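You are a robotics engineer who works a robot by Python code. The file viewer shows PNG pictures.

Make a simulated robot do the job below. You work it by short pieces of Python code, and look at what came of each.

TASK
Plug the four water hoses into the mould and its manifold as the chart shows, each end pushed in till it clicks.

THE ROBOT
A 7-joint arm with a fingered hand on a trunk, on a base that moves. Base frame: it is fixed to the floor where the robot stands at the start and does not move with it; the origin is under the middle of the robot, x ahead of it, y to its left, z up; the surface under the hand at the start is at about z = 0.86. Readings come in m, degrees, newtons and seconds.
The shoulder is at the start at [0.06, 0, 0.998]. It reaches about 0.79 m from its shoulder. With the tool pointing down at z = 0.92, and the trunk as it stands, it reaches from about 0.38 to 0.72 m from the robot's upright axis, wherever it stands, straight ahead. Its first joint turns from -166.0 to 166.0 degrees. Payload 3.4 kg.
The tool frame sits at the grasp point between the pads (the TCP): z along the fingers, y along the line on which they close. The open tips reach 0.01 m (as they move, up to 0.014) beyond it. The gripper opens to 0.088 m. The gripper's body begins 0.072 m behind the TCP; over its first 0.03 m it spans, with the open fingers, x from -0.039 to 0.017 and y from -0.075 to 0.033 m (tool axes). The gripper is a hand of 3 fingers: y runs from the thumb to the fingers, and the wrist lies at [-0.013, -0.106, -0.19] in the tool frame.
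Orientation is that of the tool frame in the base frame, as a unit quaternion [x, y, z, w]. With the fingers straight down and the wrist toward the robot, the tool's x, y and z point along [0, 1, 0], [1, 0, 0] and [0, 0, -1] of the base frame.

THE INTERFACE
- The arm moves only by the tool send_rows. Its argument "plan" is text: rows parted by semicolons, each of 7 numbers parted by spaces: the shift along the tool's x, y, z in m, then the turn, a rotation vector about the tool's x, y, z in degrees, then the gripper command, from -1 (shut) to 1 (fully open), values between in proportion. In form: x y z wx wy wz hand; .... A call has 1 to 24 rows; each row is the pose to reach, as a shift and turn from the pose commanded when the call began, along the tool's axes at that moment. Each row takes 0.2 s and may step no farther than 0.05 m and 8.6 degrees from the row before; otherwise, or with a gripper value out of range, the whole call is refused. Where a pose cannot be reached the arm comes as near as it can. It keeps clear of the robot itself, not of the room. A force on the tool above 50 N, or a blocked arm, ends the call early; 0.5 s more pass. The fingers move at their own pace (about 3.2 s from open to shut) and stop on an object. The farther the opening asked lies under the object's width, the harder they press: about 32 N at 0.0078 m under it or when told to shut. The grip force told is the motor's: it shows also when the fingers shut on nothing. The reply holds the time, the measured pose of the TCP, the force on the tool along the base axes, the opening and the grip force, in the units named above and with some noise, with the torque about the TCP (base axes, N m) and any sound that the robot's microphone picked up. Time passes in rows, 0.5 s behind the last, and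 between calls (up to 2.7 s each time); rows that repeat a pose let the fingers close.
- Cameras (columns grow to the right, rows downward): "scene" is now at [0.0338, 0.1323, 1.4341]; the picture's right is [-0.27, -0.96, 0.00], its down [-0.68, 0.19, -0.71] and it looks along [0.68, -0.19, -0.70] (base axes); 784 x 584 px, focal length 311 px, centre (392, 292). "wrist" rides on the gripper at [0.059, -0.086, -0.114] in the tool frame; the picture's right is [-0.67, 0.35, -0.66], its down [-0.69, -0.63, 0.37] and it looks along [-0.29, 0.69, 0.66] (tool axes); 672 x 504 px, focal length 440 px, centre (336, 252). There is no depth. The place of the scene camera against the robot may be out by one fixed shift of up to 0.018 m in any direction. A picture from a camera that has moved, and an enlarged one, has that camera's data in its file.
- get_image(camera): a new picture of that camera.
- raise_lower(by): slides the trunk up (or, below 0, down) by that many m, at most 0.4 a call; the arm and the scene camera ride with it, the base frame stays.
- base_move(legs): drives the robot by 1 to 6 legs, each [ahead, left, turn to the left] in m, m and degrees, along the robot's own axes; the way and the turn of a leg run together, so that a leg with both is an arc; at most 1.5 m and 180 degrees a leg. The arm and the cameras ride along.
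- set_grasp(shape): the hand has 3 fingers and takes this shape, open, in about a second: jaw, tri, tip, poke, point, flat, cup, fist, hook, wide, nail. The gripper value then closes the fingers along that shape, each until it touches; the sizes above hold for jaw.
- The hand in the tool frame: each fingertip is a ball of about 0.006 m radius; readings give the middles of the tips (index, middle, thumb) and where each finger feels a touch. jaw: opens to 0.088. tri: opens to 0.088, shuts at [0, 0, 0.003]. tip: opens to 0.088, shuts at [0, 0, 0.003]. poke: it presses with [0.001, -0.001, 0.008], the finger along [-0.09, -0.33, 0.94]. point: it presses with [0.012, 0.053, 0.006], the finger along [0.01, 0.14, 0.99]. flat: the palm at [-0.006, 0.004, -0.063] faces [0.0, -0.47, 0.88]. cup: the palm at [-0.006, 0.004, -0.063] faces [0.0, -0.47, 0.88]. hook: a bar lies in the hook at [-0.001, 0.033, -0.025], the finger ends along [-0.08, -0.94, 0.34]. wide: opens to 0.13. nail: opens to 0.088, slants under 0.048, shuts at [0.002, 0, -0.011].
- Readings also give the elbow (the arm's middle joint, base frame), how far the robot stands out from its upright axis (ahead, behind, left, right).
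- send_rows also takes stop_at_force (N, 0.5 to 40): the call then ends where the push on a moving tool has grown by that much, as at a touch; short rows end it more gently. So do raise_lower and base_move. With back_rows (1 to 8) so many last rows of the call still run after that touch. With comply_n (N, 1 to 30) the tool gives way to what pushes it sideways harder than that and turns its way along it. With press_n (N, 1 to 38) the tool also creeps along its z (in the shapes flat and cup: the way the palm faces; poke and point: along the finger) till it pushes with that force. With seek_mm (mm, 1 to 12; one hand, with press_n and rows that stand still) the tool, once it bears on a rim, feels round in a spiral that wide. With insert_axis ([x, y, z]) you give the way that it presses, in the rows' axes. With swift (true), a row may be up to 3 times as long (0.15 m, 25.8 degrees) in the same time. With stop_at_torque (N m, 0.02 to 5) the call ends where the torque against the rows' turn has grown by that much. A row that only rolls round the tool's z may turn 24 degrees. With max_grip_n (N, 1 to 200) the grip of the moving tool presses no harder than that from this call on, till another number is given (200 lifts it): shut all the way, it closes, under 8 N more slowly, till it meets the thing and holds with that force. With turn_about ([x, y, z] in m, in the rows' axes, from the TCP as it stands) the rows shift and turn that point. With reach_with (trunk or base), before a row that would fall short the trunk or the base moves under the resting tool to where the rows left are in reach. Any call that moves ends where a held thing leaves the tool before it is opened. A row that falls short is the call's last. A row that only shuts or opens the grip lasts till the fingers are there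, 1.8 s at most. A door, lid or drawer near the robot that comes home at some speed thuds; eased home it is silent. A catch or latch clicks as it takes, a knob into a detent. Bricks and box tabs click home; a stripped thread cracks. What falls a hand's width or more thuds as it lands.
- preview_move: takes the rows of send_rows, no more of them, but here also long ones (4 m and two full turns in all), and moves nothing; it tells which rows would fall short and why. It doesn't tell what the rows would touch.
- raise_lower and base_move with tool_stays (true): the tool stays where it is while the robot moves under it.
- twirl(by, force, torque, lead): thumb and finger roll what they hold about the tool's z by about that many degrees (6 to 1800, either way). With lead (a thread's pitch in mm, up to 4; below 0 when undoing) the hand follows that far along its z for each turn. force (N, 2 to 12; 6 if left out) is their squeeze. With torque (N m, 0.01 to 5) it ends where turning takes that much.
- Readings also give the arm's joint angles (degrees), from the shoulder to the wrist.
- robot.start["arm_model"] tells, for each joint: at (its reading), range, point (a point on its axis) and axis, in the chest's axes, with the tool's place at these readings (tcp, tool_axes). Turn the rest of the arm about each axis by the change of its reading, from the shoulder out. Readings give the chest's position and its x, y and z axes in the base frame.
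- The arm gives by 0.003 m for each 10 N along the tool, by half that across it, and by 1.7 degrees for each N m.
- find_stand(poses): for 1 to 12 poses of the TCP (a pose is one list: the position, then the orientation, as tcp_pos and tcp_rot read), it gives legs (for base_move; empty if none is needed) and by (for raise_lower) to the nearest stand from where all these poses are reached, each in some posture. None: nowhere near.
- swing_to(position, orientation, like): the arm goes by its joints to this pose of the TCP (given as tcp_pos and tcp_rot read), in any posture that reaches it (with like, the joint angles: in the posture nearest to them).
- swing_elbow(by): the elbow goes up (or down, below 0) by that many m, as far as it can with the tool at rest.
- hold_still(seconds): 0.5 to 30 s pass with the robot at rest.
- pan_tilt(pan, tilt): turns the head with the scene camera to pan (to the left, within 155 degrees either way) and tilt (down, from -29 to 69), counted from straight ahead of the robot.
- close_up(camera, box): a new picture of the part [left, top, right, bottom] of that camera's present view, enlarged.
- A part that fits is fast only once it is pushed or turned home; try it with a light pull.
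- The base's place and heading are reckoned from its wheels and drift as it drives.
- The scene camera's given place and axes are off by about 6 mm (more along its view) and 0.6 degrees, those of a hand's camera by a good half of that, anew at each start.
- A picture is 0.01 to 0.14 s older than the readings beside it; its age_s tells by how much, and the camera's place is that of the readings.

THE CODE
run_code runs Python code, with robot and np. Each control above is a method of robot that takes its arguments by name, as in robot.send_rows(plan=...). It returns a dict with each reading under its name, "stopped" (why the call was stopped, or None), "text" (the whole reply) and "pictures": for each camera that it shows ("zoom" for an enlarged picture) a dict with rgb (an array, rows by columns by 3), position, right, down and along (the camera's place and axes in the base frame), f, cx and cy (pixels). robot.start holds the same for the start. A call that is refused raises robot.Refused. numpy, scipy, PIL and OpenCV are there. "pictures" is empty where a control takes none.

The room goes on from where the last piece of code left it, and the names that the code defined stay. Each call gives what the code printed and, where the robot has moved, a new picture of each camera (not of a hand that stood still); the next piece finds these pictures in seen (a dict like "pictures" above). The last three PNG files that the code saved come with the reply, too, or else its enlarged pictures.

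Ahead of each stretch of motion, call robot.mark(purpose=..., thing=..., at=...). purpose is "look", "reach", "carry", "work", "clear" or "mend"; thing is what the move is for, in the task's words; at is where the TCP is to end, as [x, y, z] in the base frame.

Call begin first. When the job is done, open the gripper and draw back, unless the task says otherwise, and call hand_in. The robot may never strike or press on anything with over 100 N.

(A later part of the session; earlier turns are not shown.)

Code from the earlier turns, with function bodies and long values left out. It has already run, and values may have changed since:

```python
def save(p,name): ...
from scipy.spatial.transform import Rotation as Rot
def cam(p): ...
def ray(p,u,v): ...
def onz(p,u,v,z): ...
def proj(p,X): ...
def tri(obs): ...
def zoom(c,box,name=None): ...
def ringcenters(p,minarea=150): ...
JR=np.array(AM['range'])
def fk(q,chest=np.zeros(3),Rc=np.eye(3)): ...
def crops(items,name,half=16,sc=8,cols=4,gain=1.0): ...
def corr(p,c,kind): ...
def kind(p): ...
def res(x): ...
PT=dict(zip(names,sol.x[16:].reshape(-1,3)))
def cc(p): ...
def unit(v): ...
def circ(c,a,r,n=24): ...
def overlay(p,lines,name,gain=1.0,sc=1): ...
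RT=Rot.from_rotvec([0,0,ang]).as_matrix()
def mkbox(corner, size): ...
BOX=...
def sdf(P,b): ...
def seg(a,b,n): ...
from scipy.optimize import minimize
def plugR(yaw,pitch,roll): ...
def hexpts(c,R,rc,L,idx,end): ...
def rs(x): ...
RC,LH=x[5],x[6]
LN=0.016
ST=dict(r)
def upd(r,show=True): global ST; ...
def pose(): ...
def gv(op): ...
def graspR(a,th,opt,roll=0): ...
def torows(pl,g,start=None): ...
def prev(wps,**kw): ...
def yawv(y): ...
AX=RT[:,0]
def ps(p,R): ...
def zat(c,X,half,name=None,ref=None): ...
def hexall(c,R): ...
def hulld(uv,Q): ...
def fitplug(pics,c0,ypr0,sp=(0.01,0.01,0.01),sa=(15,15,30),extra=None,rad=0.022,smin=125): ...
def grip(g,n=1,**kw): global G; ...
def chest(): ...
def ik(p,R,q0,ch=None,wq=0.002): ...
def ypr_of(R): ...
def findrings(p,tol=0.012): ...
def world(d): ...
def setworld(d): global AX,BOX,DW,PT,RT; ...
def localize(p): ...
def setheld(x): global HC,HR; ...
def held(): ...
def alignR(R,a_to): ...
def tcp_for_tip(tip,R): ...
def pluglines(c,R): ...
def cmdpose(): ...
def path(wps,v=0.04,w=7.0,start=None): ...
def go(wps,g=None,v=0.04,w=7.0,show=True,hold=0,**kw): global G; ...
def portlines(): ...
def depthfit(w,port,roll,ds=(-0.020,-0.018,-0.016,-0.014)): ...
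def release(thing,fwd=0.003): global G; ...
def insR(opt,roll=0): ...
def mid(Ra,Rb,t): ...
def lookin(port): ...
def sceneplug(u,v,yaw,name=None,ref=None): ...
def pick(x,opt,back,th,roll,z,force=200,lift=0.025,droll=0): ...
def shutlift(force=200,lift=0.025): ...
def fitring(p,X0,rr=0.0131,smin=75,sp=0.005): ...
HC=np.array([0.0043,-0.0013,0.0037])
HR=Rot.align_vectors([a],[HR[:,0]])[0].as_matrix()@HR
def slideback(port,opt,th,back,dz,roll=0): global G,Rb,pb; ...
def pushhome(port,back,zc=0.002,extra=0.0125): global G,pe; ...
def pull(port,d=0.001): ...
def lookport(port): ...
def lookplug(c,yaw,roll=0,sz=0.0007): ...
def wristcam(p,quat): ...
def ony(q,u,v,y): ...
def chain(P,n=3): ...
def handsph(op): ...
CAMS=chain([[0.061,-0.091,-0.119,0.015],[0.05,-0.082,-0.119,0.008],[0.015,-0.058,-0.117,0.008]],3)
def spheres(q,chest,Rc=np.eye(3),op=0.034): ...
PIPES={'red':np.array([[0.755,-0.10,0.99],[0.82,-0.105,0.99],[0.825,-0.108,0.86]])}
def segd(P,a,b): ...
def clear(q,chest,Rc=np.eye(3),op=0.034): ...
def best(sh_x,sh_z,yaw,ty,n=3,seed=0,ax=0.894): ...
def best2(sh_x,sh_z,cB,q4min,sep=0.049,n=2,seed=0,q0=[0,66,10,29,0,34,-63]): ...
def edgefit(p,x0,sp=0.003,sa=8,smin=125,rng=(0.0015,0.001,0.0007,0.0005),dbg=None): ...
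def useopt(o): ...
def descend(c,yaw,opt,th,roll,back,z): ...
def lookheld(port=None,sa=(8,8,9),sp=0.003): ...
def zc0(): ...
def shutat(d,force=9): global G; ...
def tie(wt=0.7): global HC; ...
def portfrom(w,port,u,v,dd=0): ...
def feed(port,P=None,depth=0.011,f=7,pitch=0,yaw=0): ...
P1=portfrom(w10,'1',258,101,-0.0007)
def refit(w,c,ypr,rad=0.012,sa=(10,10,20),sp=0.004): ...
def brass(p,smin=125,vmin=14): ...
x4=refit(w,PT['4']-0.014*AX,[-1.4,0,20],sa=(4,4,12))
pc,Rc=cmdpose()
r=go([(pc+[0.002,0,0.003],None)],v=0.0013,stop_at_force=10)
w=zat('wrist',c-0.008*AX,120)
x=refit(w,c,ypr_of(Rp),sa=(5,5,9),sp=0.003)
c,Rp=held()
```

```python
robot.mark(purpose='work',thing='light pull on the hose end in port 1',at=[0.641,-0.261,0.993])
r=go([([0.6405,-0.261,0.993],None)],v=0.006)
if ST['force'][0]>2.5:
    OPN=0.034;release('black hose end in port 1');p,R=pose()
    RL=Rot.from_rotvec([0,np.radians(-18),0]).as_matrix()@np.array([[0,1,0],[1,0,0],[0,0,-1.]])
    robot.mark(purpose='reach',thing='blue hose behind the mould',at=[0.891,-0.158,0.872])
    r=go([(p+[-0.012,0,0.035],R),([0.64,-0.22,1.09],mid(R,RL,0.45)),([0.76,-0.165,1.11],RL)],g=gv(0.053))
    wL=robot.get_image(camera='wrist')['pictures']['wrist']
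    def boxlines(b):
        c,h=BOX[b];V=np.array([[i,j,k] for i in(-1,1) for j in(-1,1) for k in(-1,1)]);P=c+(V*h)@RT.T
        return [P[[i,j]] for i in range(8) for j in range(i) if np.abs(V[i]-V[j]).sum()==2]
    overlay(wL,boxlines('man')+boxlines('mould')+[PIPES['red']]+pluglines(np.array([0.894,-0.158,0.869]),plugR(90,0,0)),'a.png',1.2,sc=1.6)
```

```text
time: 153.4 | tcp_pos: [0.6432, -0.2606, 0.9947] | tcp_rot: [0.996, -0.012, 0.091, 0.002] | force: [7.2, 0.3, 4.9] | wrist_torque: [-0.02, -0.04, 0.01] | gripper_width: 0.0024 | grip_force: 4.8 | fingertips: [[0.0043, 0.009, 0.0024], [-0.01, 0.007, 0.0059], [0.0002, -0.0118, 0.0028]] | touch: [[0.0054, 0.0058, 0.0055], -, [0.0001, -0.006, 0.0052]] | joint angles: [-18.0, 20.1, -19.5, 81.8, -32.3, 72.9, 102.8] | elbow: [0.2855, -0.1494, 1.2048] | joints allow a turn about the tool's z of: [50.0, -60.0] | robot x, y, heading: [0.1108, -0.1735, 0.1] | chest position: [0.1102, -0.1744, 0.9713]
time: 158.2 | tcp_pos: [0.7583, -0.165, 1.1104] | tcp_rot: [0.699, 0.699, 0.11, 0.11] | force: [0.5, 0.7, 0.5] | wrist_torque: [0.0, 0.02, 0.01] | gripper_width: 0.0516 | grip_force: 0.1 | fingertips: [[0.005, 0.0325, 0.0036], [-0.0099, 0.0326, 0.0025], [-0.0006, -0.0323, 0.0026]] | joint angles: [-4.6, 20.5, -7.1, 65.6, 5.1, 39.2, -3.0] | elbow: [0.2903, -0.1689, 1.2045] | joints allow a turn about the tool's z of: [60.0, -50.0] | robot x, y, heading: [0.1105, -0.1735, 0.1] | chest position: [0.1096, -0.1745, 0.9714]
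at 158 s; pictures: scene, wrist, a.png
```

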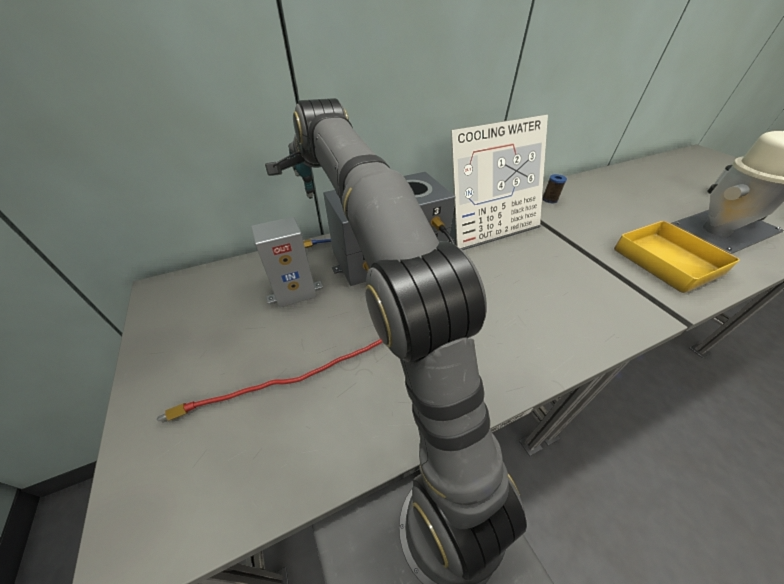

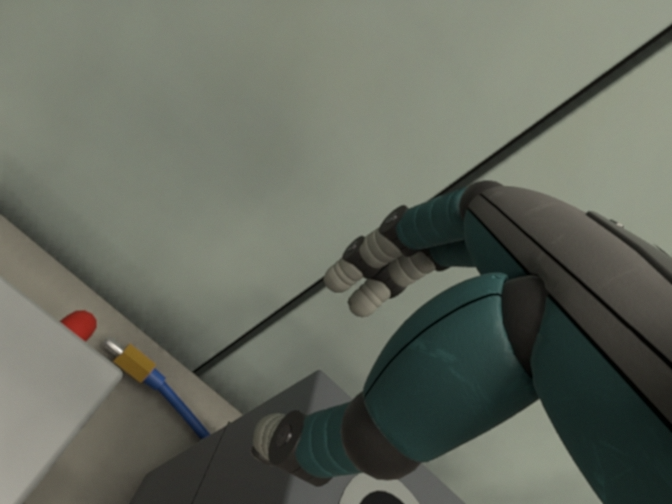

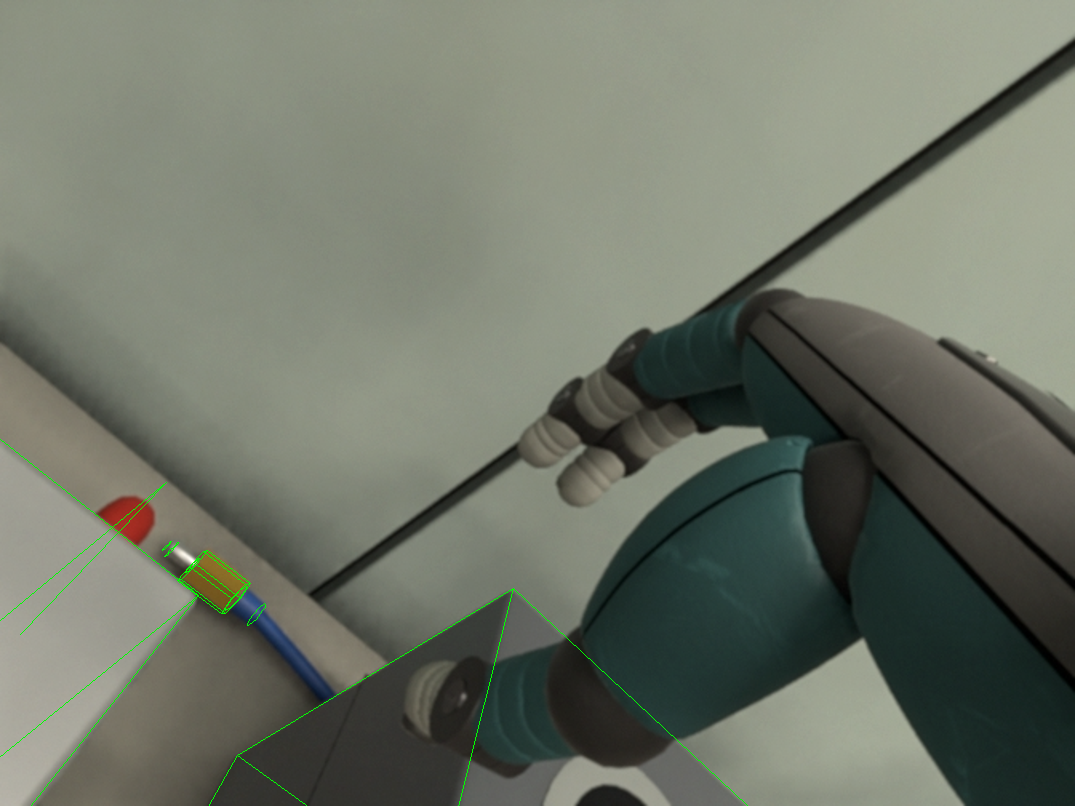

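```python
w=zat('wrist',np.array([0.894,-0.158,0.869]),60);SM=105
x=refit(w,np.array([0.894,-0.158,0.869]),[90,0,0],sa=(4,1,4),sp=0.002);print(x);overlay(w,pluglines(x[:3],plugR(*x[3:])),'a.png',1.4)
o=cc(w)['position'];cBl=o+(x[:3]-o)*(0.8692-o[2])/(x[2]-o[2]);print(cBl)
PIPES={'red':np.array([[0.755,-0.103,0.99],[0.805,-0.104,0.99],[0.819,-0.1045,0.975],[0.822,-0.105,0.86]])}
CH=chest();q_now=np.array(ST['joint angles']);print('fk error',fk(q_now,*CH)[0]-pose()[0])
ti=np.array([0.005,0.0245,0.003]);tt=np.array([0,-0.0245,0.0022])
def plan_at(m,q0,free=(0,0),wc=0.02,level=True,cap=0.02,op=0.053):
    cache={}
    def ev(x):
        k=x.tobytes()
        if k not in cache: cache[k]=clear(np.degrees(x[:7]),*CH,op=op)+(fk(np.degrees(x[:7]),*CH)[2],)
        return cache[k]
    def eq(x):
        p,R,c,P=ev(x);return np.r_[(p+R@(ti+tt)/2-m)[2],P[3,1]-(P[1,1]+P[5,1])/2]*10
    def ineq(x):
        p,R,c,P=ev(x);d=R@(ti-tt);e=(p+R@(ti+tt)/2-m)[:2];f=np.array(free)+2e-4;lv=0.001 if level else 0.03
        return np.r_[(np.array([v for k,v in c.items() if k[0]!='upper' and k[1]!='chart'])-x[7])*10,(lv-d[2])*50,(lv+d[2])*50,(f-e)*10,(f+e)*10]
    B=[tuple(np.radians(b)) for b in JR];B[3]=(np.radians(36),2.5);r0=np.radians(q0)
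    s=minimize(lambda x:-x[7]*10+wc*((x[:7]-r0)**2).sum(),np.r_[r0,0],method='SLSQP',bounds=B+[(-1,cap)],constraints=[{'type':'eq','fun':eq},{'type':'ineq','fun':ineq}],options={'maxiter':100})
    p,R,c,P=ev(s.x);d=R@(ti-tt)
    print('clr %.4f'%s.x[7],'q',np.degrees(s.x[:7]).round(),'tcp',p.round(3),'W',P[5].round(3),'line yaw %.0f'%np.degrees(np.arctan2(d[1],d[0])),{k:round(v,3) for k,v in c.items() if v<s.x[7]+0.002})
    return np.degrees(s.x[:7])
qs=[plan_at(cBl+[-0.001,0,0.0005],[2,65,5,38,0,26,-58],free=(0.001,0.002))]
for h,fr in((0.025,(0.004,0.004)),(0.06,(0.03,0.03)),(0.10,(0.05,0.03)),(0.15,(0.07,0.03)),(0.21,(0.09,0.03))):
    qs.append(plan_at(cBl+[-0.001,0,h],qs[-1],free=fr,wc=0.3,level=False))
```

```text
edges 157 inliers 146 sd [0.3 0.1 0.4 0.2 0.2 0.1]
[ 0.8941 -0.1577  0.8697 88.459  -0.0582  0.1735]
[ 0.8944 -0.1578  0.8692]
fk error [ 0.0015 -0.0007  0.001 ]
clr 0.0056 q [ -1.  65.  -0.  36.  17.  25. -72.] tcp [ 0.892 -0.16   0.873] W [ 0.733 -0.171  1.021] line yaw 52 {('wrist', 'man'): 0.006, ('wrist', 'mould'): 0.006, ('cam', 'man'): 0.006}
clr 0.0078 q [ -0.  63.  -0.  36.  16.  28. -71.] tcp [ 0.889 -0.162  0.898] W [ 0.73  -0.173  1.046] line yaw 52 {('wrist', 'man'): 0.008, ('wrist', 'mould'): 0.008, ('cam', 'man'): 0.008}
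clr 0.0131 q [  0.  59.   0.  36.  13.  31. -69.] tcp [ 0.885 -0.171  0.933] W [ 0.724 -0.177  1.079] line yaw 52 {('wrist', 'mould'): 0.013, ('l6', 'man'): 0.013, ('l6', 'mould'): 0.013, ('cam', 'man'): 0.015}
clr 0.0200 q [  0.  57.   0.  36.  12.  28. -73.] tcp [ 0.893 -0.175  0.973] W [ 0.719 -0.177  1.104] line yaw 53 {('l6', 'mould'): 0.021, ('fing', 'mould'): 0.02, ('cam', 'man'): 0.02}
clr 0.0200 q [  0.  53.   0.  36.  12.  27. -73.] tcp [ 0.894 -0.175  1.023] W [ 0.71  -0.175  1.139] line yaw 53 {('fing', 'mould'): 0.02, ('cam', 'man'): 0.02}
clr 0.0200 q [ -0.  49.   0.  36.  12.  26. -73.] tcp [ 0.89  -0.176  1.083] W [ 0.695 -0.175  1.18 ] line yaw 53 {}
at 158 s; pictures: a.png
```

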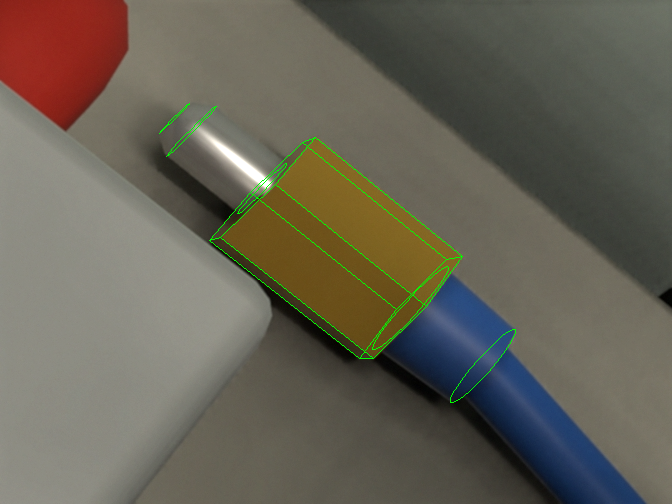

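```python
def checkpath(wps,op=0.053,q=None):
    q=np.array(ST['joint angles']) if q is None else q;worst=(1,None,None)
    for p,R in path(wps,v=0.01,w=3):
        q,e=ik(p,R,q,wq=0.004);c=clear(q,*chest(),op=op)[2];k=min(c,key=c.get)
        if c[k]<worst[0]: worst=(round(c[k],4),k,p.round(3))
    print('worst',worst,'end q',q.round());return worst[0]
BP=[fk(q,*CH)[:2] for q in qs]
wp=[(BP[5][0]+[-0.02,0,0.015],BP[5][1]),BP[4],BP[3]]
prev(wp+[BP[2],BP[1],BP[0]])
if checkpath(wp)>0.012:
    r=go(wp,v=0.025,w=7)
    def status():
        q=np.array(ST['joint angles']);p,R,c=clear(q,*chest(),op=max(ST['gripper_width'],0.01));print('fk err',(p-pose()[0]).round(4),{k:round(v,4) for k,v in sorted(c.items(),key=lambda kv:kv[1])[:6]})
        p_,R_,P_,A_=fk(q,*chest());W=P_[5]
        s=zat('scene',np.array([0.74,-0.17,1.0]),70)
        L=[circ(W+s_*0.031*A_[5],A_[5],0.027) for s_ in(-1,1)];cm=p_+R_@CAMS[0,:3];L.append(circ(cm,cm-s['position'],0.015))
        overlay(s,L+boxlines('man'),'b.png',1.4,sc=1.3)
        w=robot.get_image(camera='wrist')['pictures']['wrist'];overlay(w,boxlines('man')+boxlines('mould')+[PIPES['red']]+pluglines(cBl,plugR(88.5,0,0)),'a.png',1.4,sc=1.4)
    status()
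```

```text
17 rows: every row is in reach
fingertips at the last pose, as now bent (base frame): [[0.914, -0.135, 0.87], [0.922, -0.143, 0.879], [0.873, -0.186, 0.87]]
worst (0.0198, ('fing', 'mould'), array([ 0.894, -0.175,  1.029])) end q [  4.  57.  12.  36.  -3.  28. -67.]
time: 162.4 | tcp_pos: [0.8921, -0.1762, 0.9719] | tcp_rot: [0.328, 0.855, -0.111, 0.386] | force: [-0.2, 0.9, 0.4] | wrist_torque: [0.03, 0.03, 0.0] | gripper_width: 0.0516 | grip_force: 0.1 | fingertips: [[0.005, 0.0325, 0.0036], [-0.0099, 0.0326, 0.0025], [-0.0006, -0.0323, 0.0026]] | joint angles: [4.4, 57.3, 12.3, 35.9, -2.6, 27.9, -67.0] | elbow: [0.4066, -0.1842, 1.0835] | joints allow a turn about the tool's z of: [90.0, 0.0] | robot x, y, heading: [0.1105, -0.1735, 0.1] | chest position: [0.1099, -0.1745, 0.9714]
fk err [0.0012 0.0009 0.0005] {('fing', 'mould'): 0.0201, ('l6', 'mould'): 0.0206, ('cam', 'man'): 0.0209, ('fing', 'wall'): 0.0247, ('l6', 'man'): 0.025, ('palm', 'mould'): 0.0318}
at 162 s; pictures: scene, wrist, b.png, a.png
```

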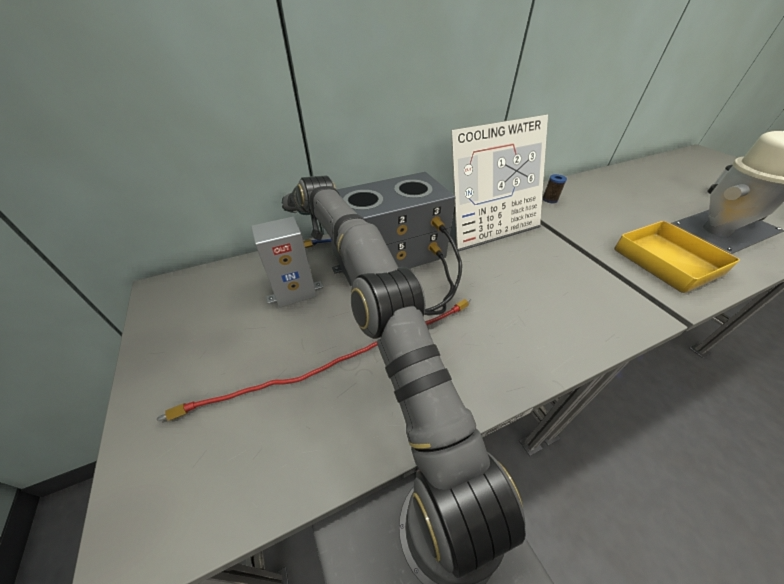

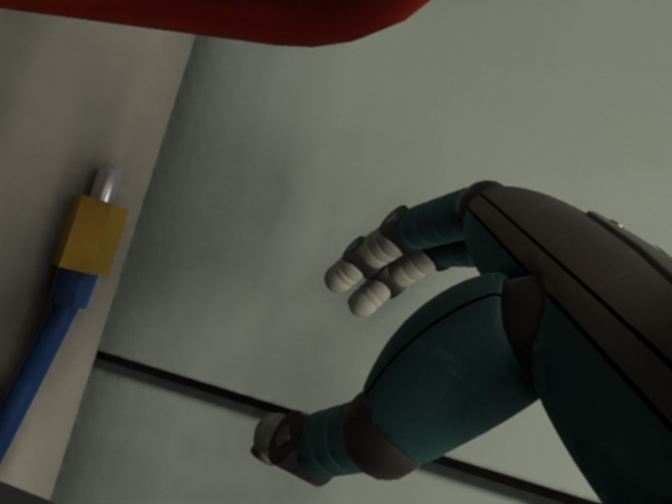

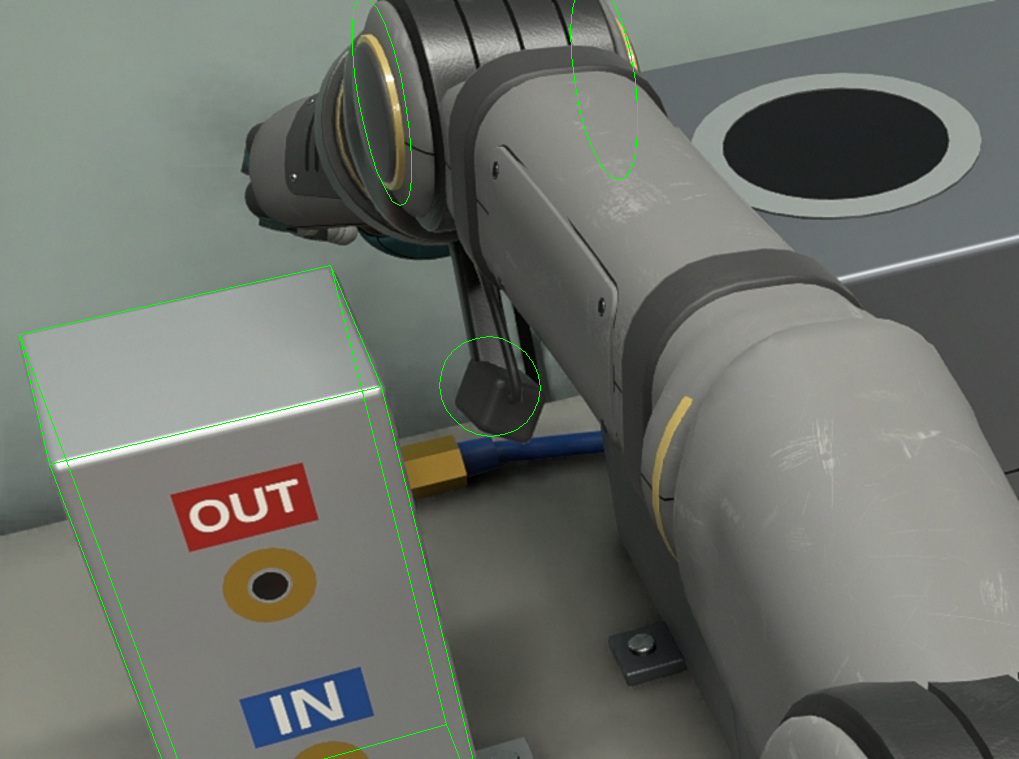

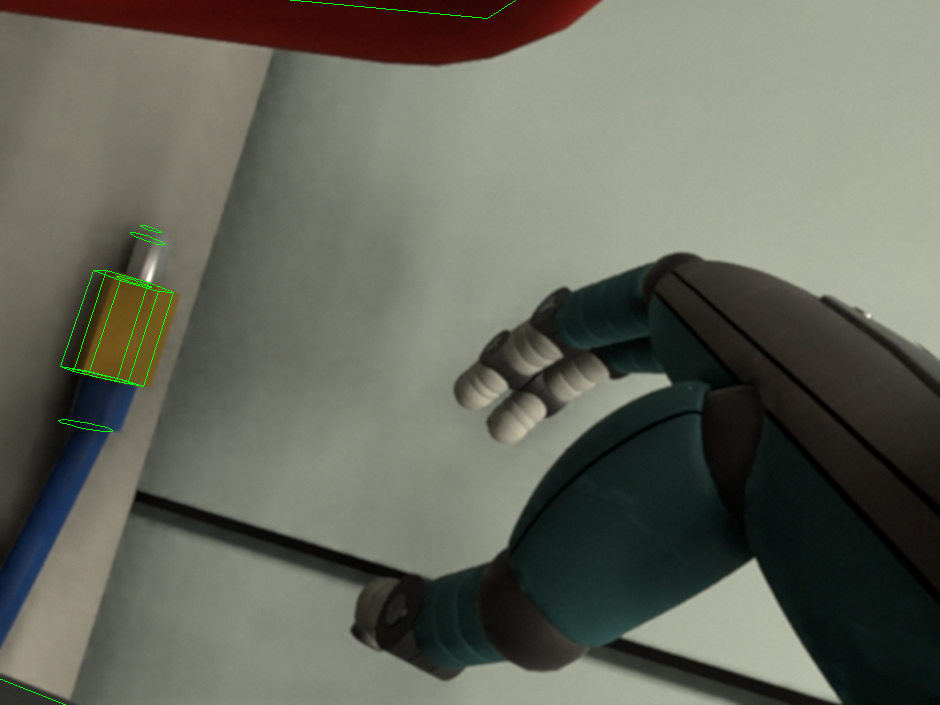

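```python
checkpath([BP[2],BP[1],BP[0]])
r=go([BP[2],BP[1]],v=0.012,stop_at_force=4)
status()
w=zat('wrist',cBl,90);x=refit(w,cBl,[88.5,0,0],sa=(3,1,3),sp=0.003);print(x);overlay(w,pluglines(x[:3],plugR(*x[3:])),'c.png',1.6)
```

```text
worst (0.0056, ('cam', 'man'), array([ 0.892, -0.16 ,  0.873])) end q [  4.  66.  13.  36.  -1.  25. -64.]
time: 166.1 | tcp_pos: [0.8912, -0.1639, 0.8975] | tcp_rot: [0.346, 0.874, -0.097, 0.327] | force: [0.2, -1.0, 0.0] | wrist_torque: [0.03, 0.01, -0.01] | gripper_width: 0.0516 | grip_force: 0.1 | fingertips: [[0.005, 0.0325, 0.0036], [-0.0099, 0.0326, 0.0025], [-0.0006, -0.0323, 0.0026]] | joint angles: [3.5, 65.3, 12.5, 32.4, -1.3, 28.9, -63.9] | elbow: [0.4196, -0.1815, 1.0486] | joints allow a turn about the tool's z of: [80.0, 0.0] | robot x, y, heading: [0.1105, -0.1735, 0.1] | chest position: [0.1099, -0.1745, 0.9714]
fk err [ 0.0017  0.0009 -0.0007] {('wrist', 'mould'): 0.0076, ('cam', 'man'): 0.0081, ('fore', 'mould'): 0.0085, ('wrist', 'man'): 0.0092, ('palm', 'red'): 0.0128, ('l6', 'man'): 0.0137}
edges 204 inliers 204 sd [0.1 0.  0.1 0.2 0.1 0.1]
[ 0.8954 -0.1584  0.869  88.4945  0.0522 -0.2672]
at 166 s; pictures: scene, wrist, b.png, a.png, c.png
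```

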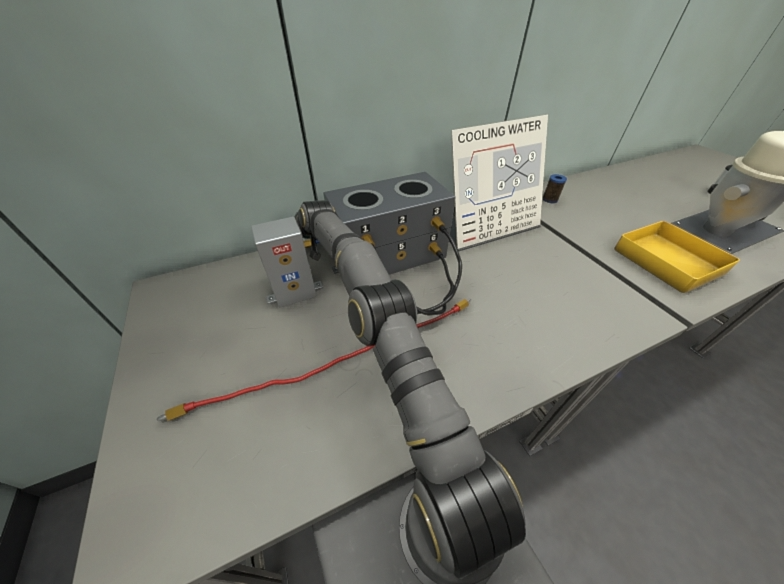

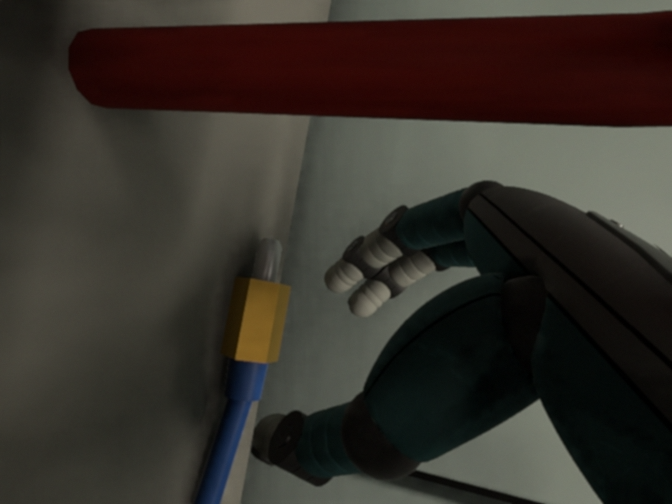

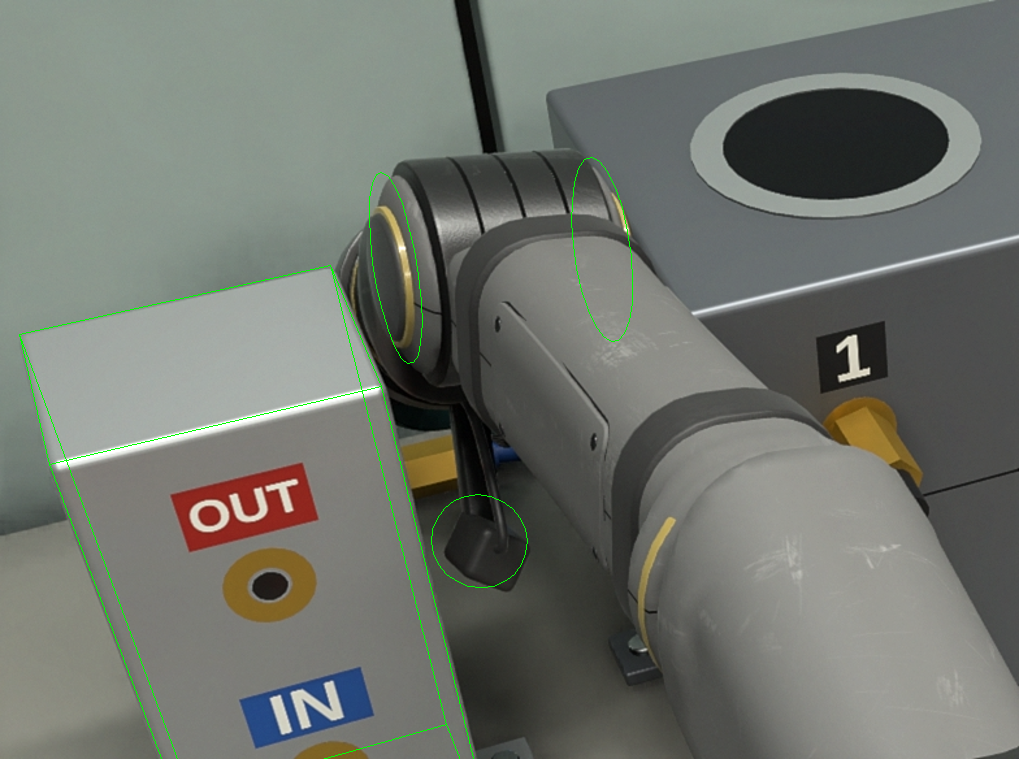

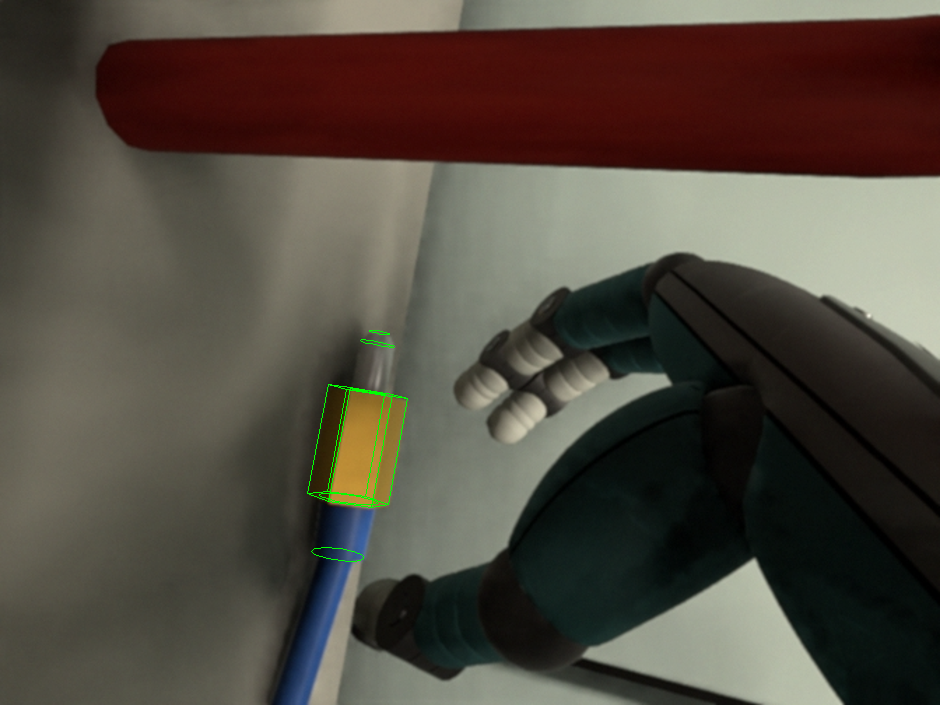

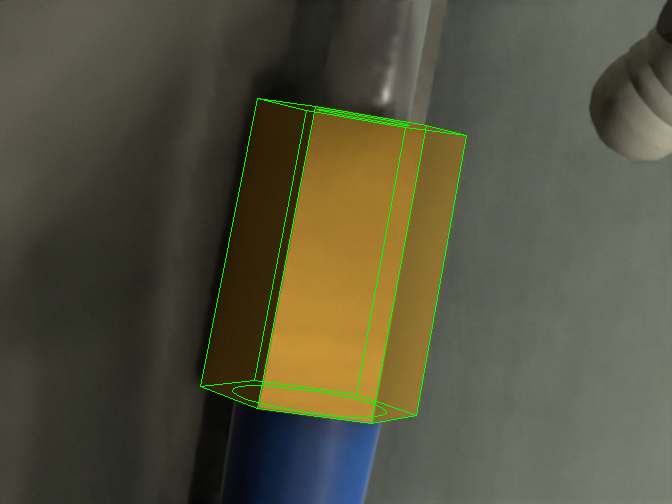

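```python
cBl=x[:3].copy();Rf=BP[0][1];pf=np.array([0.894,-0.159,0.8688])-Rf@(ti+tt)/2
checkpath([(pf,Rf)])
r=go([(pf,Rf)],v=0.006,stop_at_force=4)
status()
w=zat('wrist',cBl,110);x=refit(w,cBl,[88.5,0,0],sa=(3,1,3),sp=0.003);setheld(x);print(x);overlay(w,pluglines(x[:3],plugR(*x[3:])),'c.png',1.6)
p,R=pose();print('tips rel plug',np.array(ST['fingertips'])@R.T+p-x[:3],'at contact',np.array([ti,tt])@R.T+p-x[:3])
```

```text
worst (0.0045, ('cam', 'man'), array([ 0.894, -0.159,  0.872])) end q [  3.  67.  13.  34.  -1.  25. -64.]
time: 167.7 | tcp_pos: [0.8956, -0.1595, 0.8731] | tcp_rot: [0.346, 0.874, -0.097, 0.327] | force: [0.6, -0.1, -0.2] | wrist_torque: [-0.02, 0.02, 0.01] | gripper_width: 0.0516 | grip_force: 0.1 | fingertips: [[0.005, 0.0325, 0.0036], [-0.0099, 0.0326, 0.0025], [-0.0006, -0.0323, 0.0026]] | joint angles: [3.0, 68.3, 12.4, 31.4, -1.4, 26.8, -64.0] | elbow: [0.4266, -0.1803, 1.0382] | joints allow a turn about the tool's z of: [80.0, 0.0] | robot x, y, heading: [0.1105, -0.1735, 0.1] | chest position: [0.1099, -0.1745, 0.9714]
fk err [ 0.0009 -0.0002 -0.0002] {('cam', 'man'): 0.0046, ('wrist', 'man'): 0.0058, ('wrist', 'mould'): 0.0085, ('fore', 'mould'): 0.0108, ('palm', 'red'): 0.011, ('l6', 'man'): 0.0112}
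edges 176 inliers 171 sd [0.1 0.1 0.  0.4 0.1 0.1]
[ 0.8949 -0.1588  0.8688 88.1752  0.0371 -0.3019]
tips rel plug [[ 0.0215  0.0247  0.0002]
 [ 0.0291  0.0172  0.0105]
 [-0.0193 -0.026   0.0008]] at contact [[ 0.0158  0.019   0.0002]
 [-0.0146 -0.0197  0.0012]]
at 168 s; pictures: scene, wrist, b.png, a.png, c.png
```

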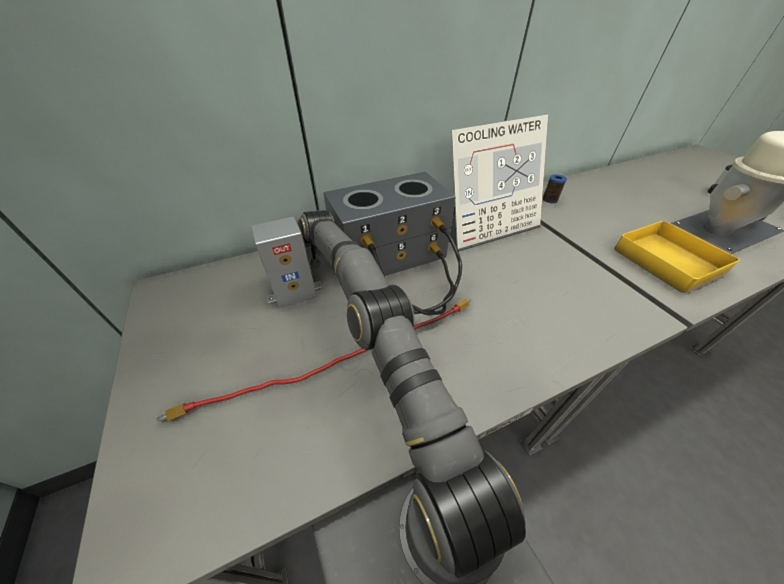

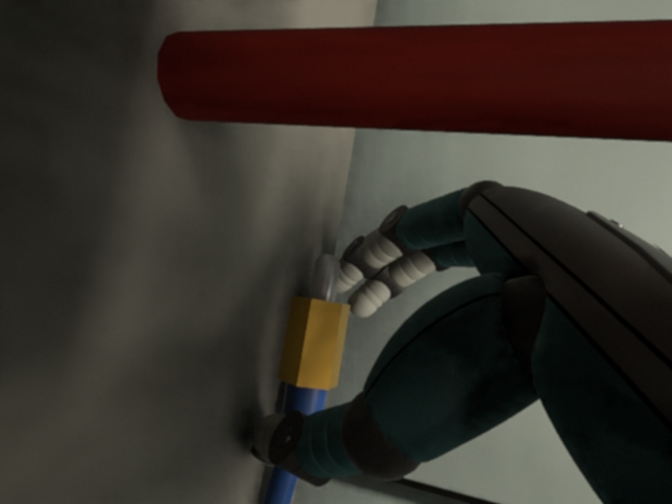

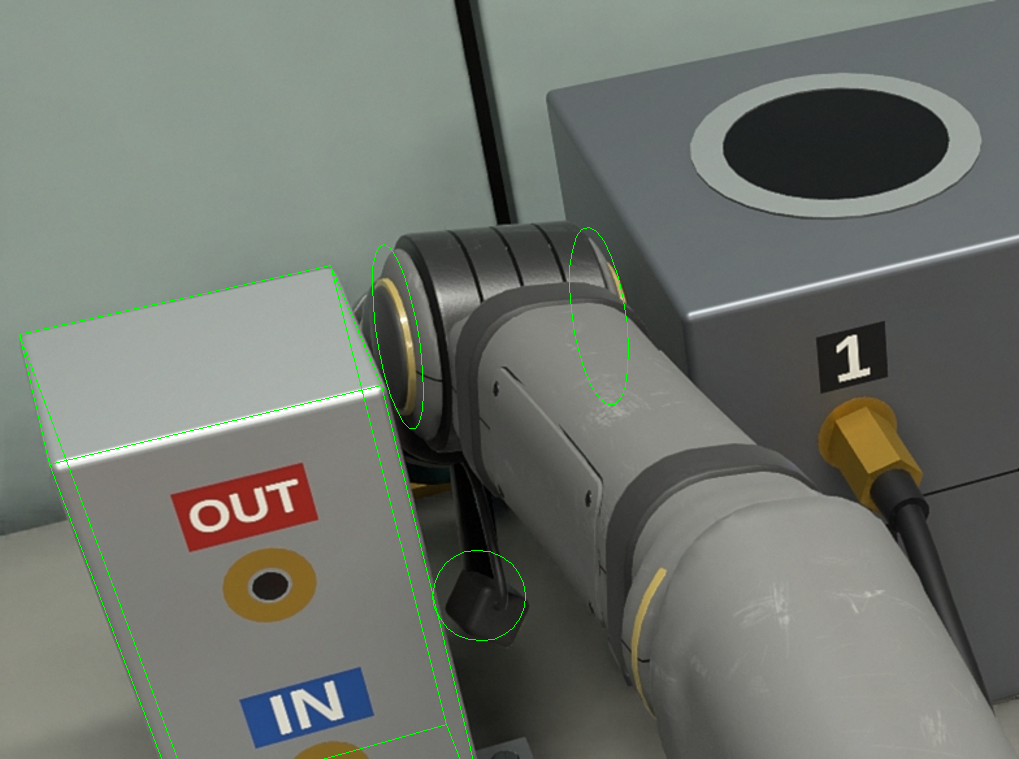

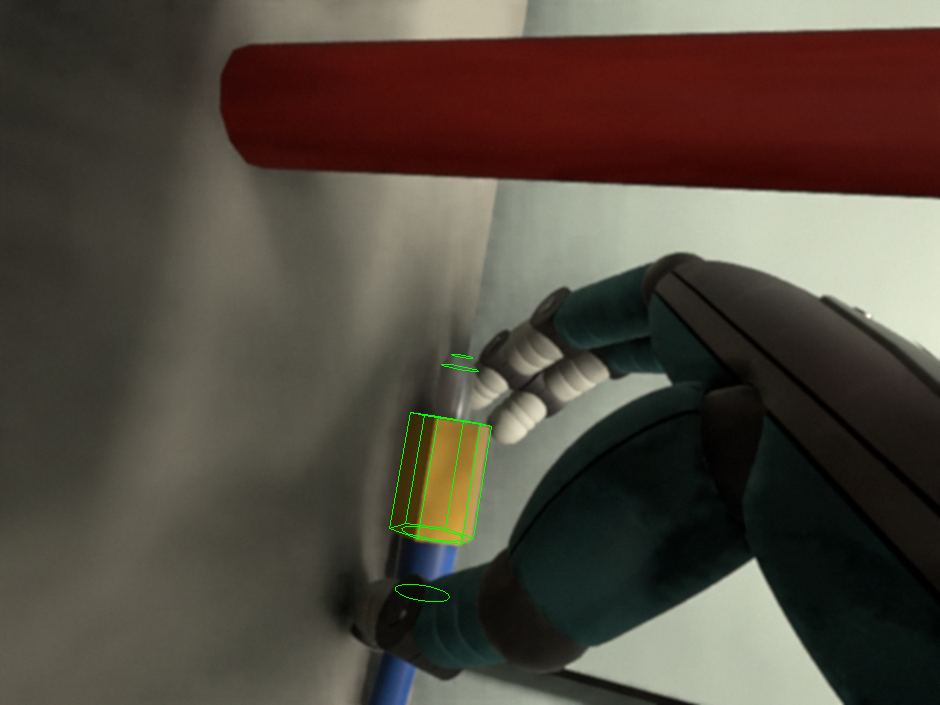

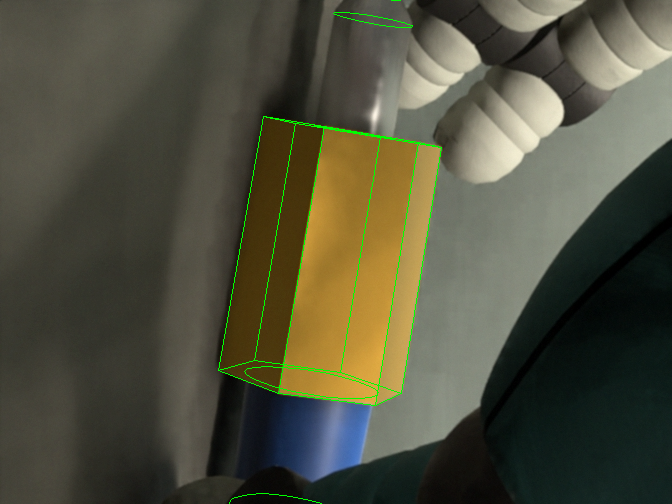

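```python
r=shutat(np.array([0,0,-0.0005]),9)
w=zat('wrist',cBl,110);x=refit(w,cBl,[92,0,0],sa=(15,5,15),sp=0.004);setheld(x);print(x,HC,HR[:,0]);overlay(w,pluglines(x[:3],plugR(*x[3:])),'c.png',1.8,sc=1.4)
p,R=pose();print('tips in plug frame',(np.array(ST['fingertips'])@R.T+p-x[:3])@plugR(x[3],x[4],0))
```

```text
time: 171.0 | tcp_pos: [0.8949, -0.1602, 0.8705] | tcp_rot: [0.346, 0.874, -0.097, 0.327] | force: [-0.5, -0.5, 0.8] | mean force: [-0.05, -0.43, 0.2] | wrist_torque: [-0.03, -0.01, 0.01] | gripper_width: 0.017 | grip_force: 8.2 | fingertips: [[0.0056, 0.0152, 0.0014], [-0.0091, 0.0043, 0.0035], [-0.0001, -0.0181, 0.0025]] | touch: [[0.0058, 0.0123, 0.0001], [-0.0078, 0.001, 0.0032], [0.0003, -0.014, 0.0016]] | joint angles: [3.0, 68.3, 12.4, 31.5, -1.4, 26.7, -64.1] | elbow: [0.4266, -0.1803, 1.0382] | joints allow a turn about the tool's z of: [80.0, 0.0] | robot x, y, heading: [0.1105, -0.1735, 0.1] | chest position: [0.1099, -0.1745, 0.9714]
edges 214 inliers 211 sd [0.1 0.  0.  0.1 0.1 0.1]
[  0.8895  -0.1533   0.8694 104.9816   0.7647   0.5947] [ 0.0075  0.0015 -0.0046] [ 0.6557  0.5445 -0.523 ]
tips in plug frame [[ 0.0031 -0.0146 -0.0027]
 [-0.0136 -0.0119  0.0047]
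 [-0.0193  0.0107 -0.0015]]
at 171 s; pictures: scene, wrist, c.png
```

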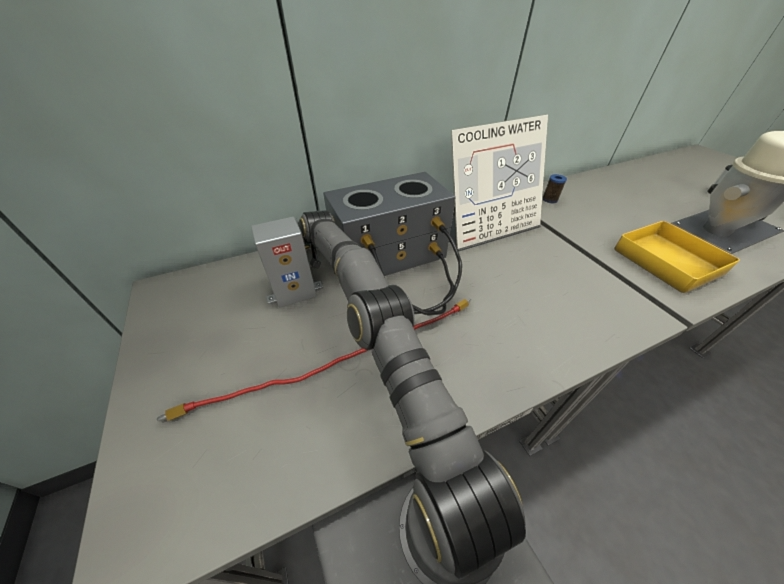

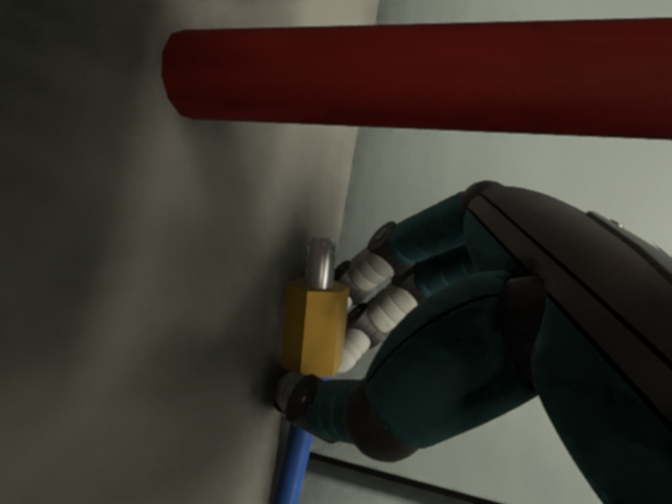

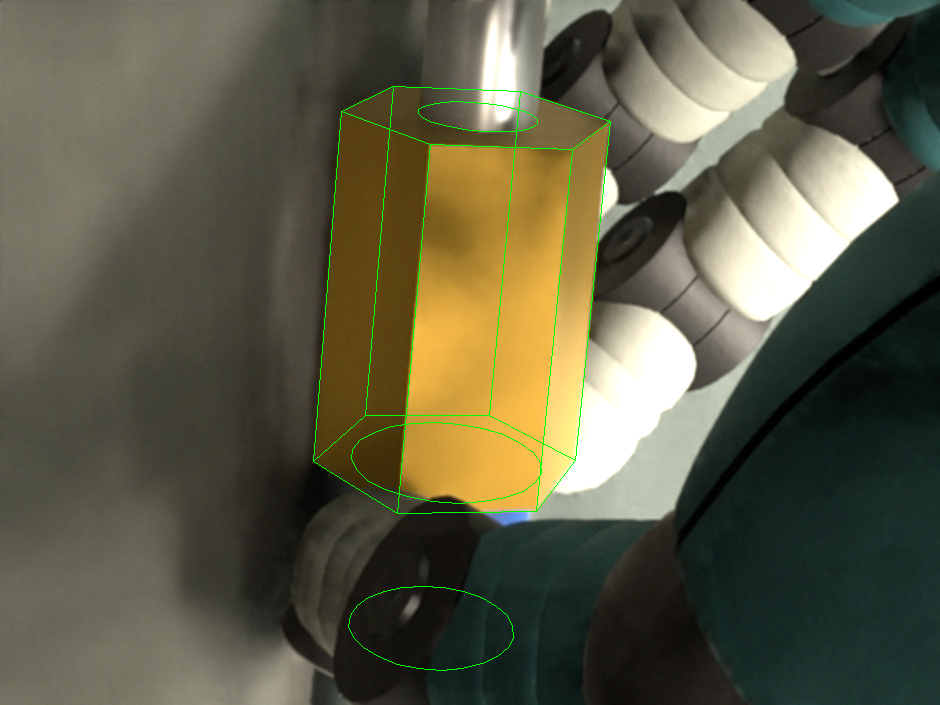

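```python
robot.mark(purpose='carry',thing='blue hose, drawn out from behind the mould',at=[0.42,0.17,0.875])
wp=[BP[1],BP[2],(BP[3][0]+[-0.012,0.001,0],BP[3][1]),(BP[4][0]+[-0.03,0.003,0.005],BP[4][1])]
if checkpath(wp,op=0.03)>0.004:
    r=go(wp,v=0.014)
    w10,s10=lookheld(sa=(25,25,25),sp=0.005)
    c,Rp=held();p,R=pose();print('tips in plug frame',(np.array(ST['fingertips'])@R.T+p-c)@Rp)
```

```text
worst (0.0057, ('cam', 'man'), array([ 0.893, -0.16 ,  0.876])) end q [  6.  41.  13.  56.  -3.  19. -66.]
time: 174.1 | tcp_pos: [0.8644, -0.1709, 1.0278] | tcp_rot: [0.33, 0.838, -0.104, 0.422] | force: [-0.3, -0.4, -0.9] | wrist_torque: [0.01, -0.02, -0.02] | gripper_width: 0.0101 | grip_force: 9.0 | fingertips: [[0.0052, 0.0124, 0.0021], [-0.0085, 0.0008, 0.0032], [-0.0006, -0.0136, 0.0021]] | touch: [[0.0031, 0.0078, 0.0006], [-0.0057, 0.0001, 0.0052], [0.0013, -0.0094, 0.002]] | joint angles: [6.2, 42.1, 12.7, 54.4, -3.1, 20.0, -65.5] | elbow: [0.3697, -0.1912, 1.1428] | joints allow a turn about the tool's z of: [110.0, -20.0] | robot x, y, heading: [0.1105, -0.1735, 0.1] | chest position: [0.1098, -0.1745, 0.9713]
edges 201 inliers 198 sd [0.1 0.  0.  0.1 0.1 0.1]
plug [  0.8557  -0.1622   1.0266 121.1244  11.0414 -12.8073] in tool [ 0.0087  0.0009 -0.0087] [ 0.4585  0.3339 -0.8236] z at x=0: 0.0069
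tips in plug frame [[-0.0067 -0.0139 -0.0048]
 [-0.0177 -0.0077  0.008 ]
 [-0.018   0.0084  0.0044]]
at 174 s; pictures: scene, wrist, a.png, b.png
```

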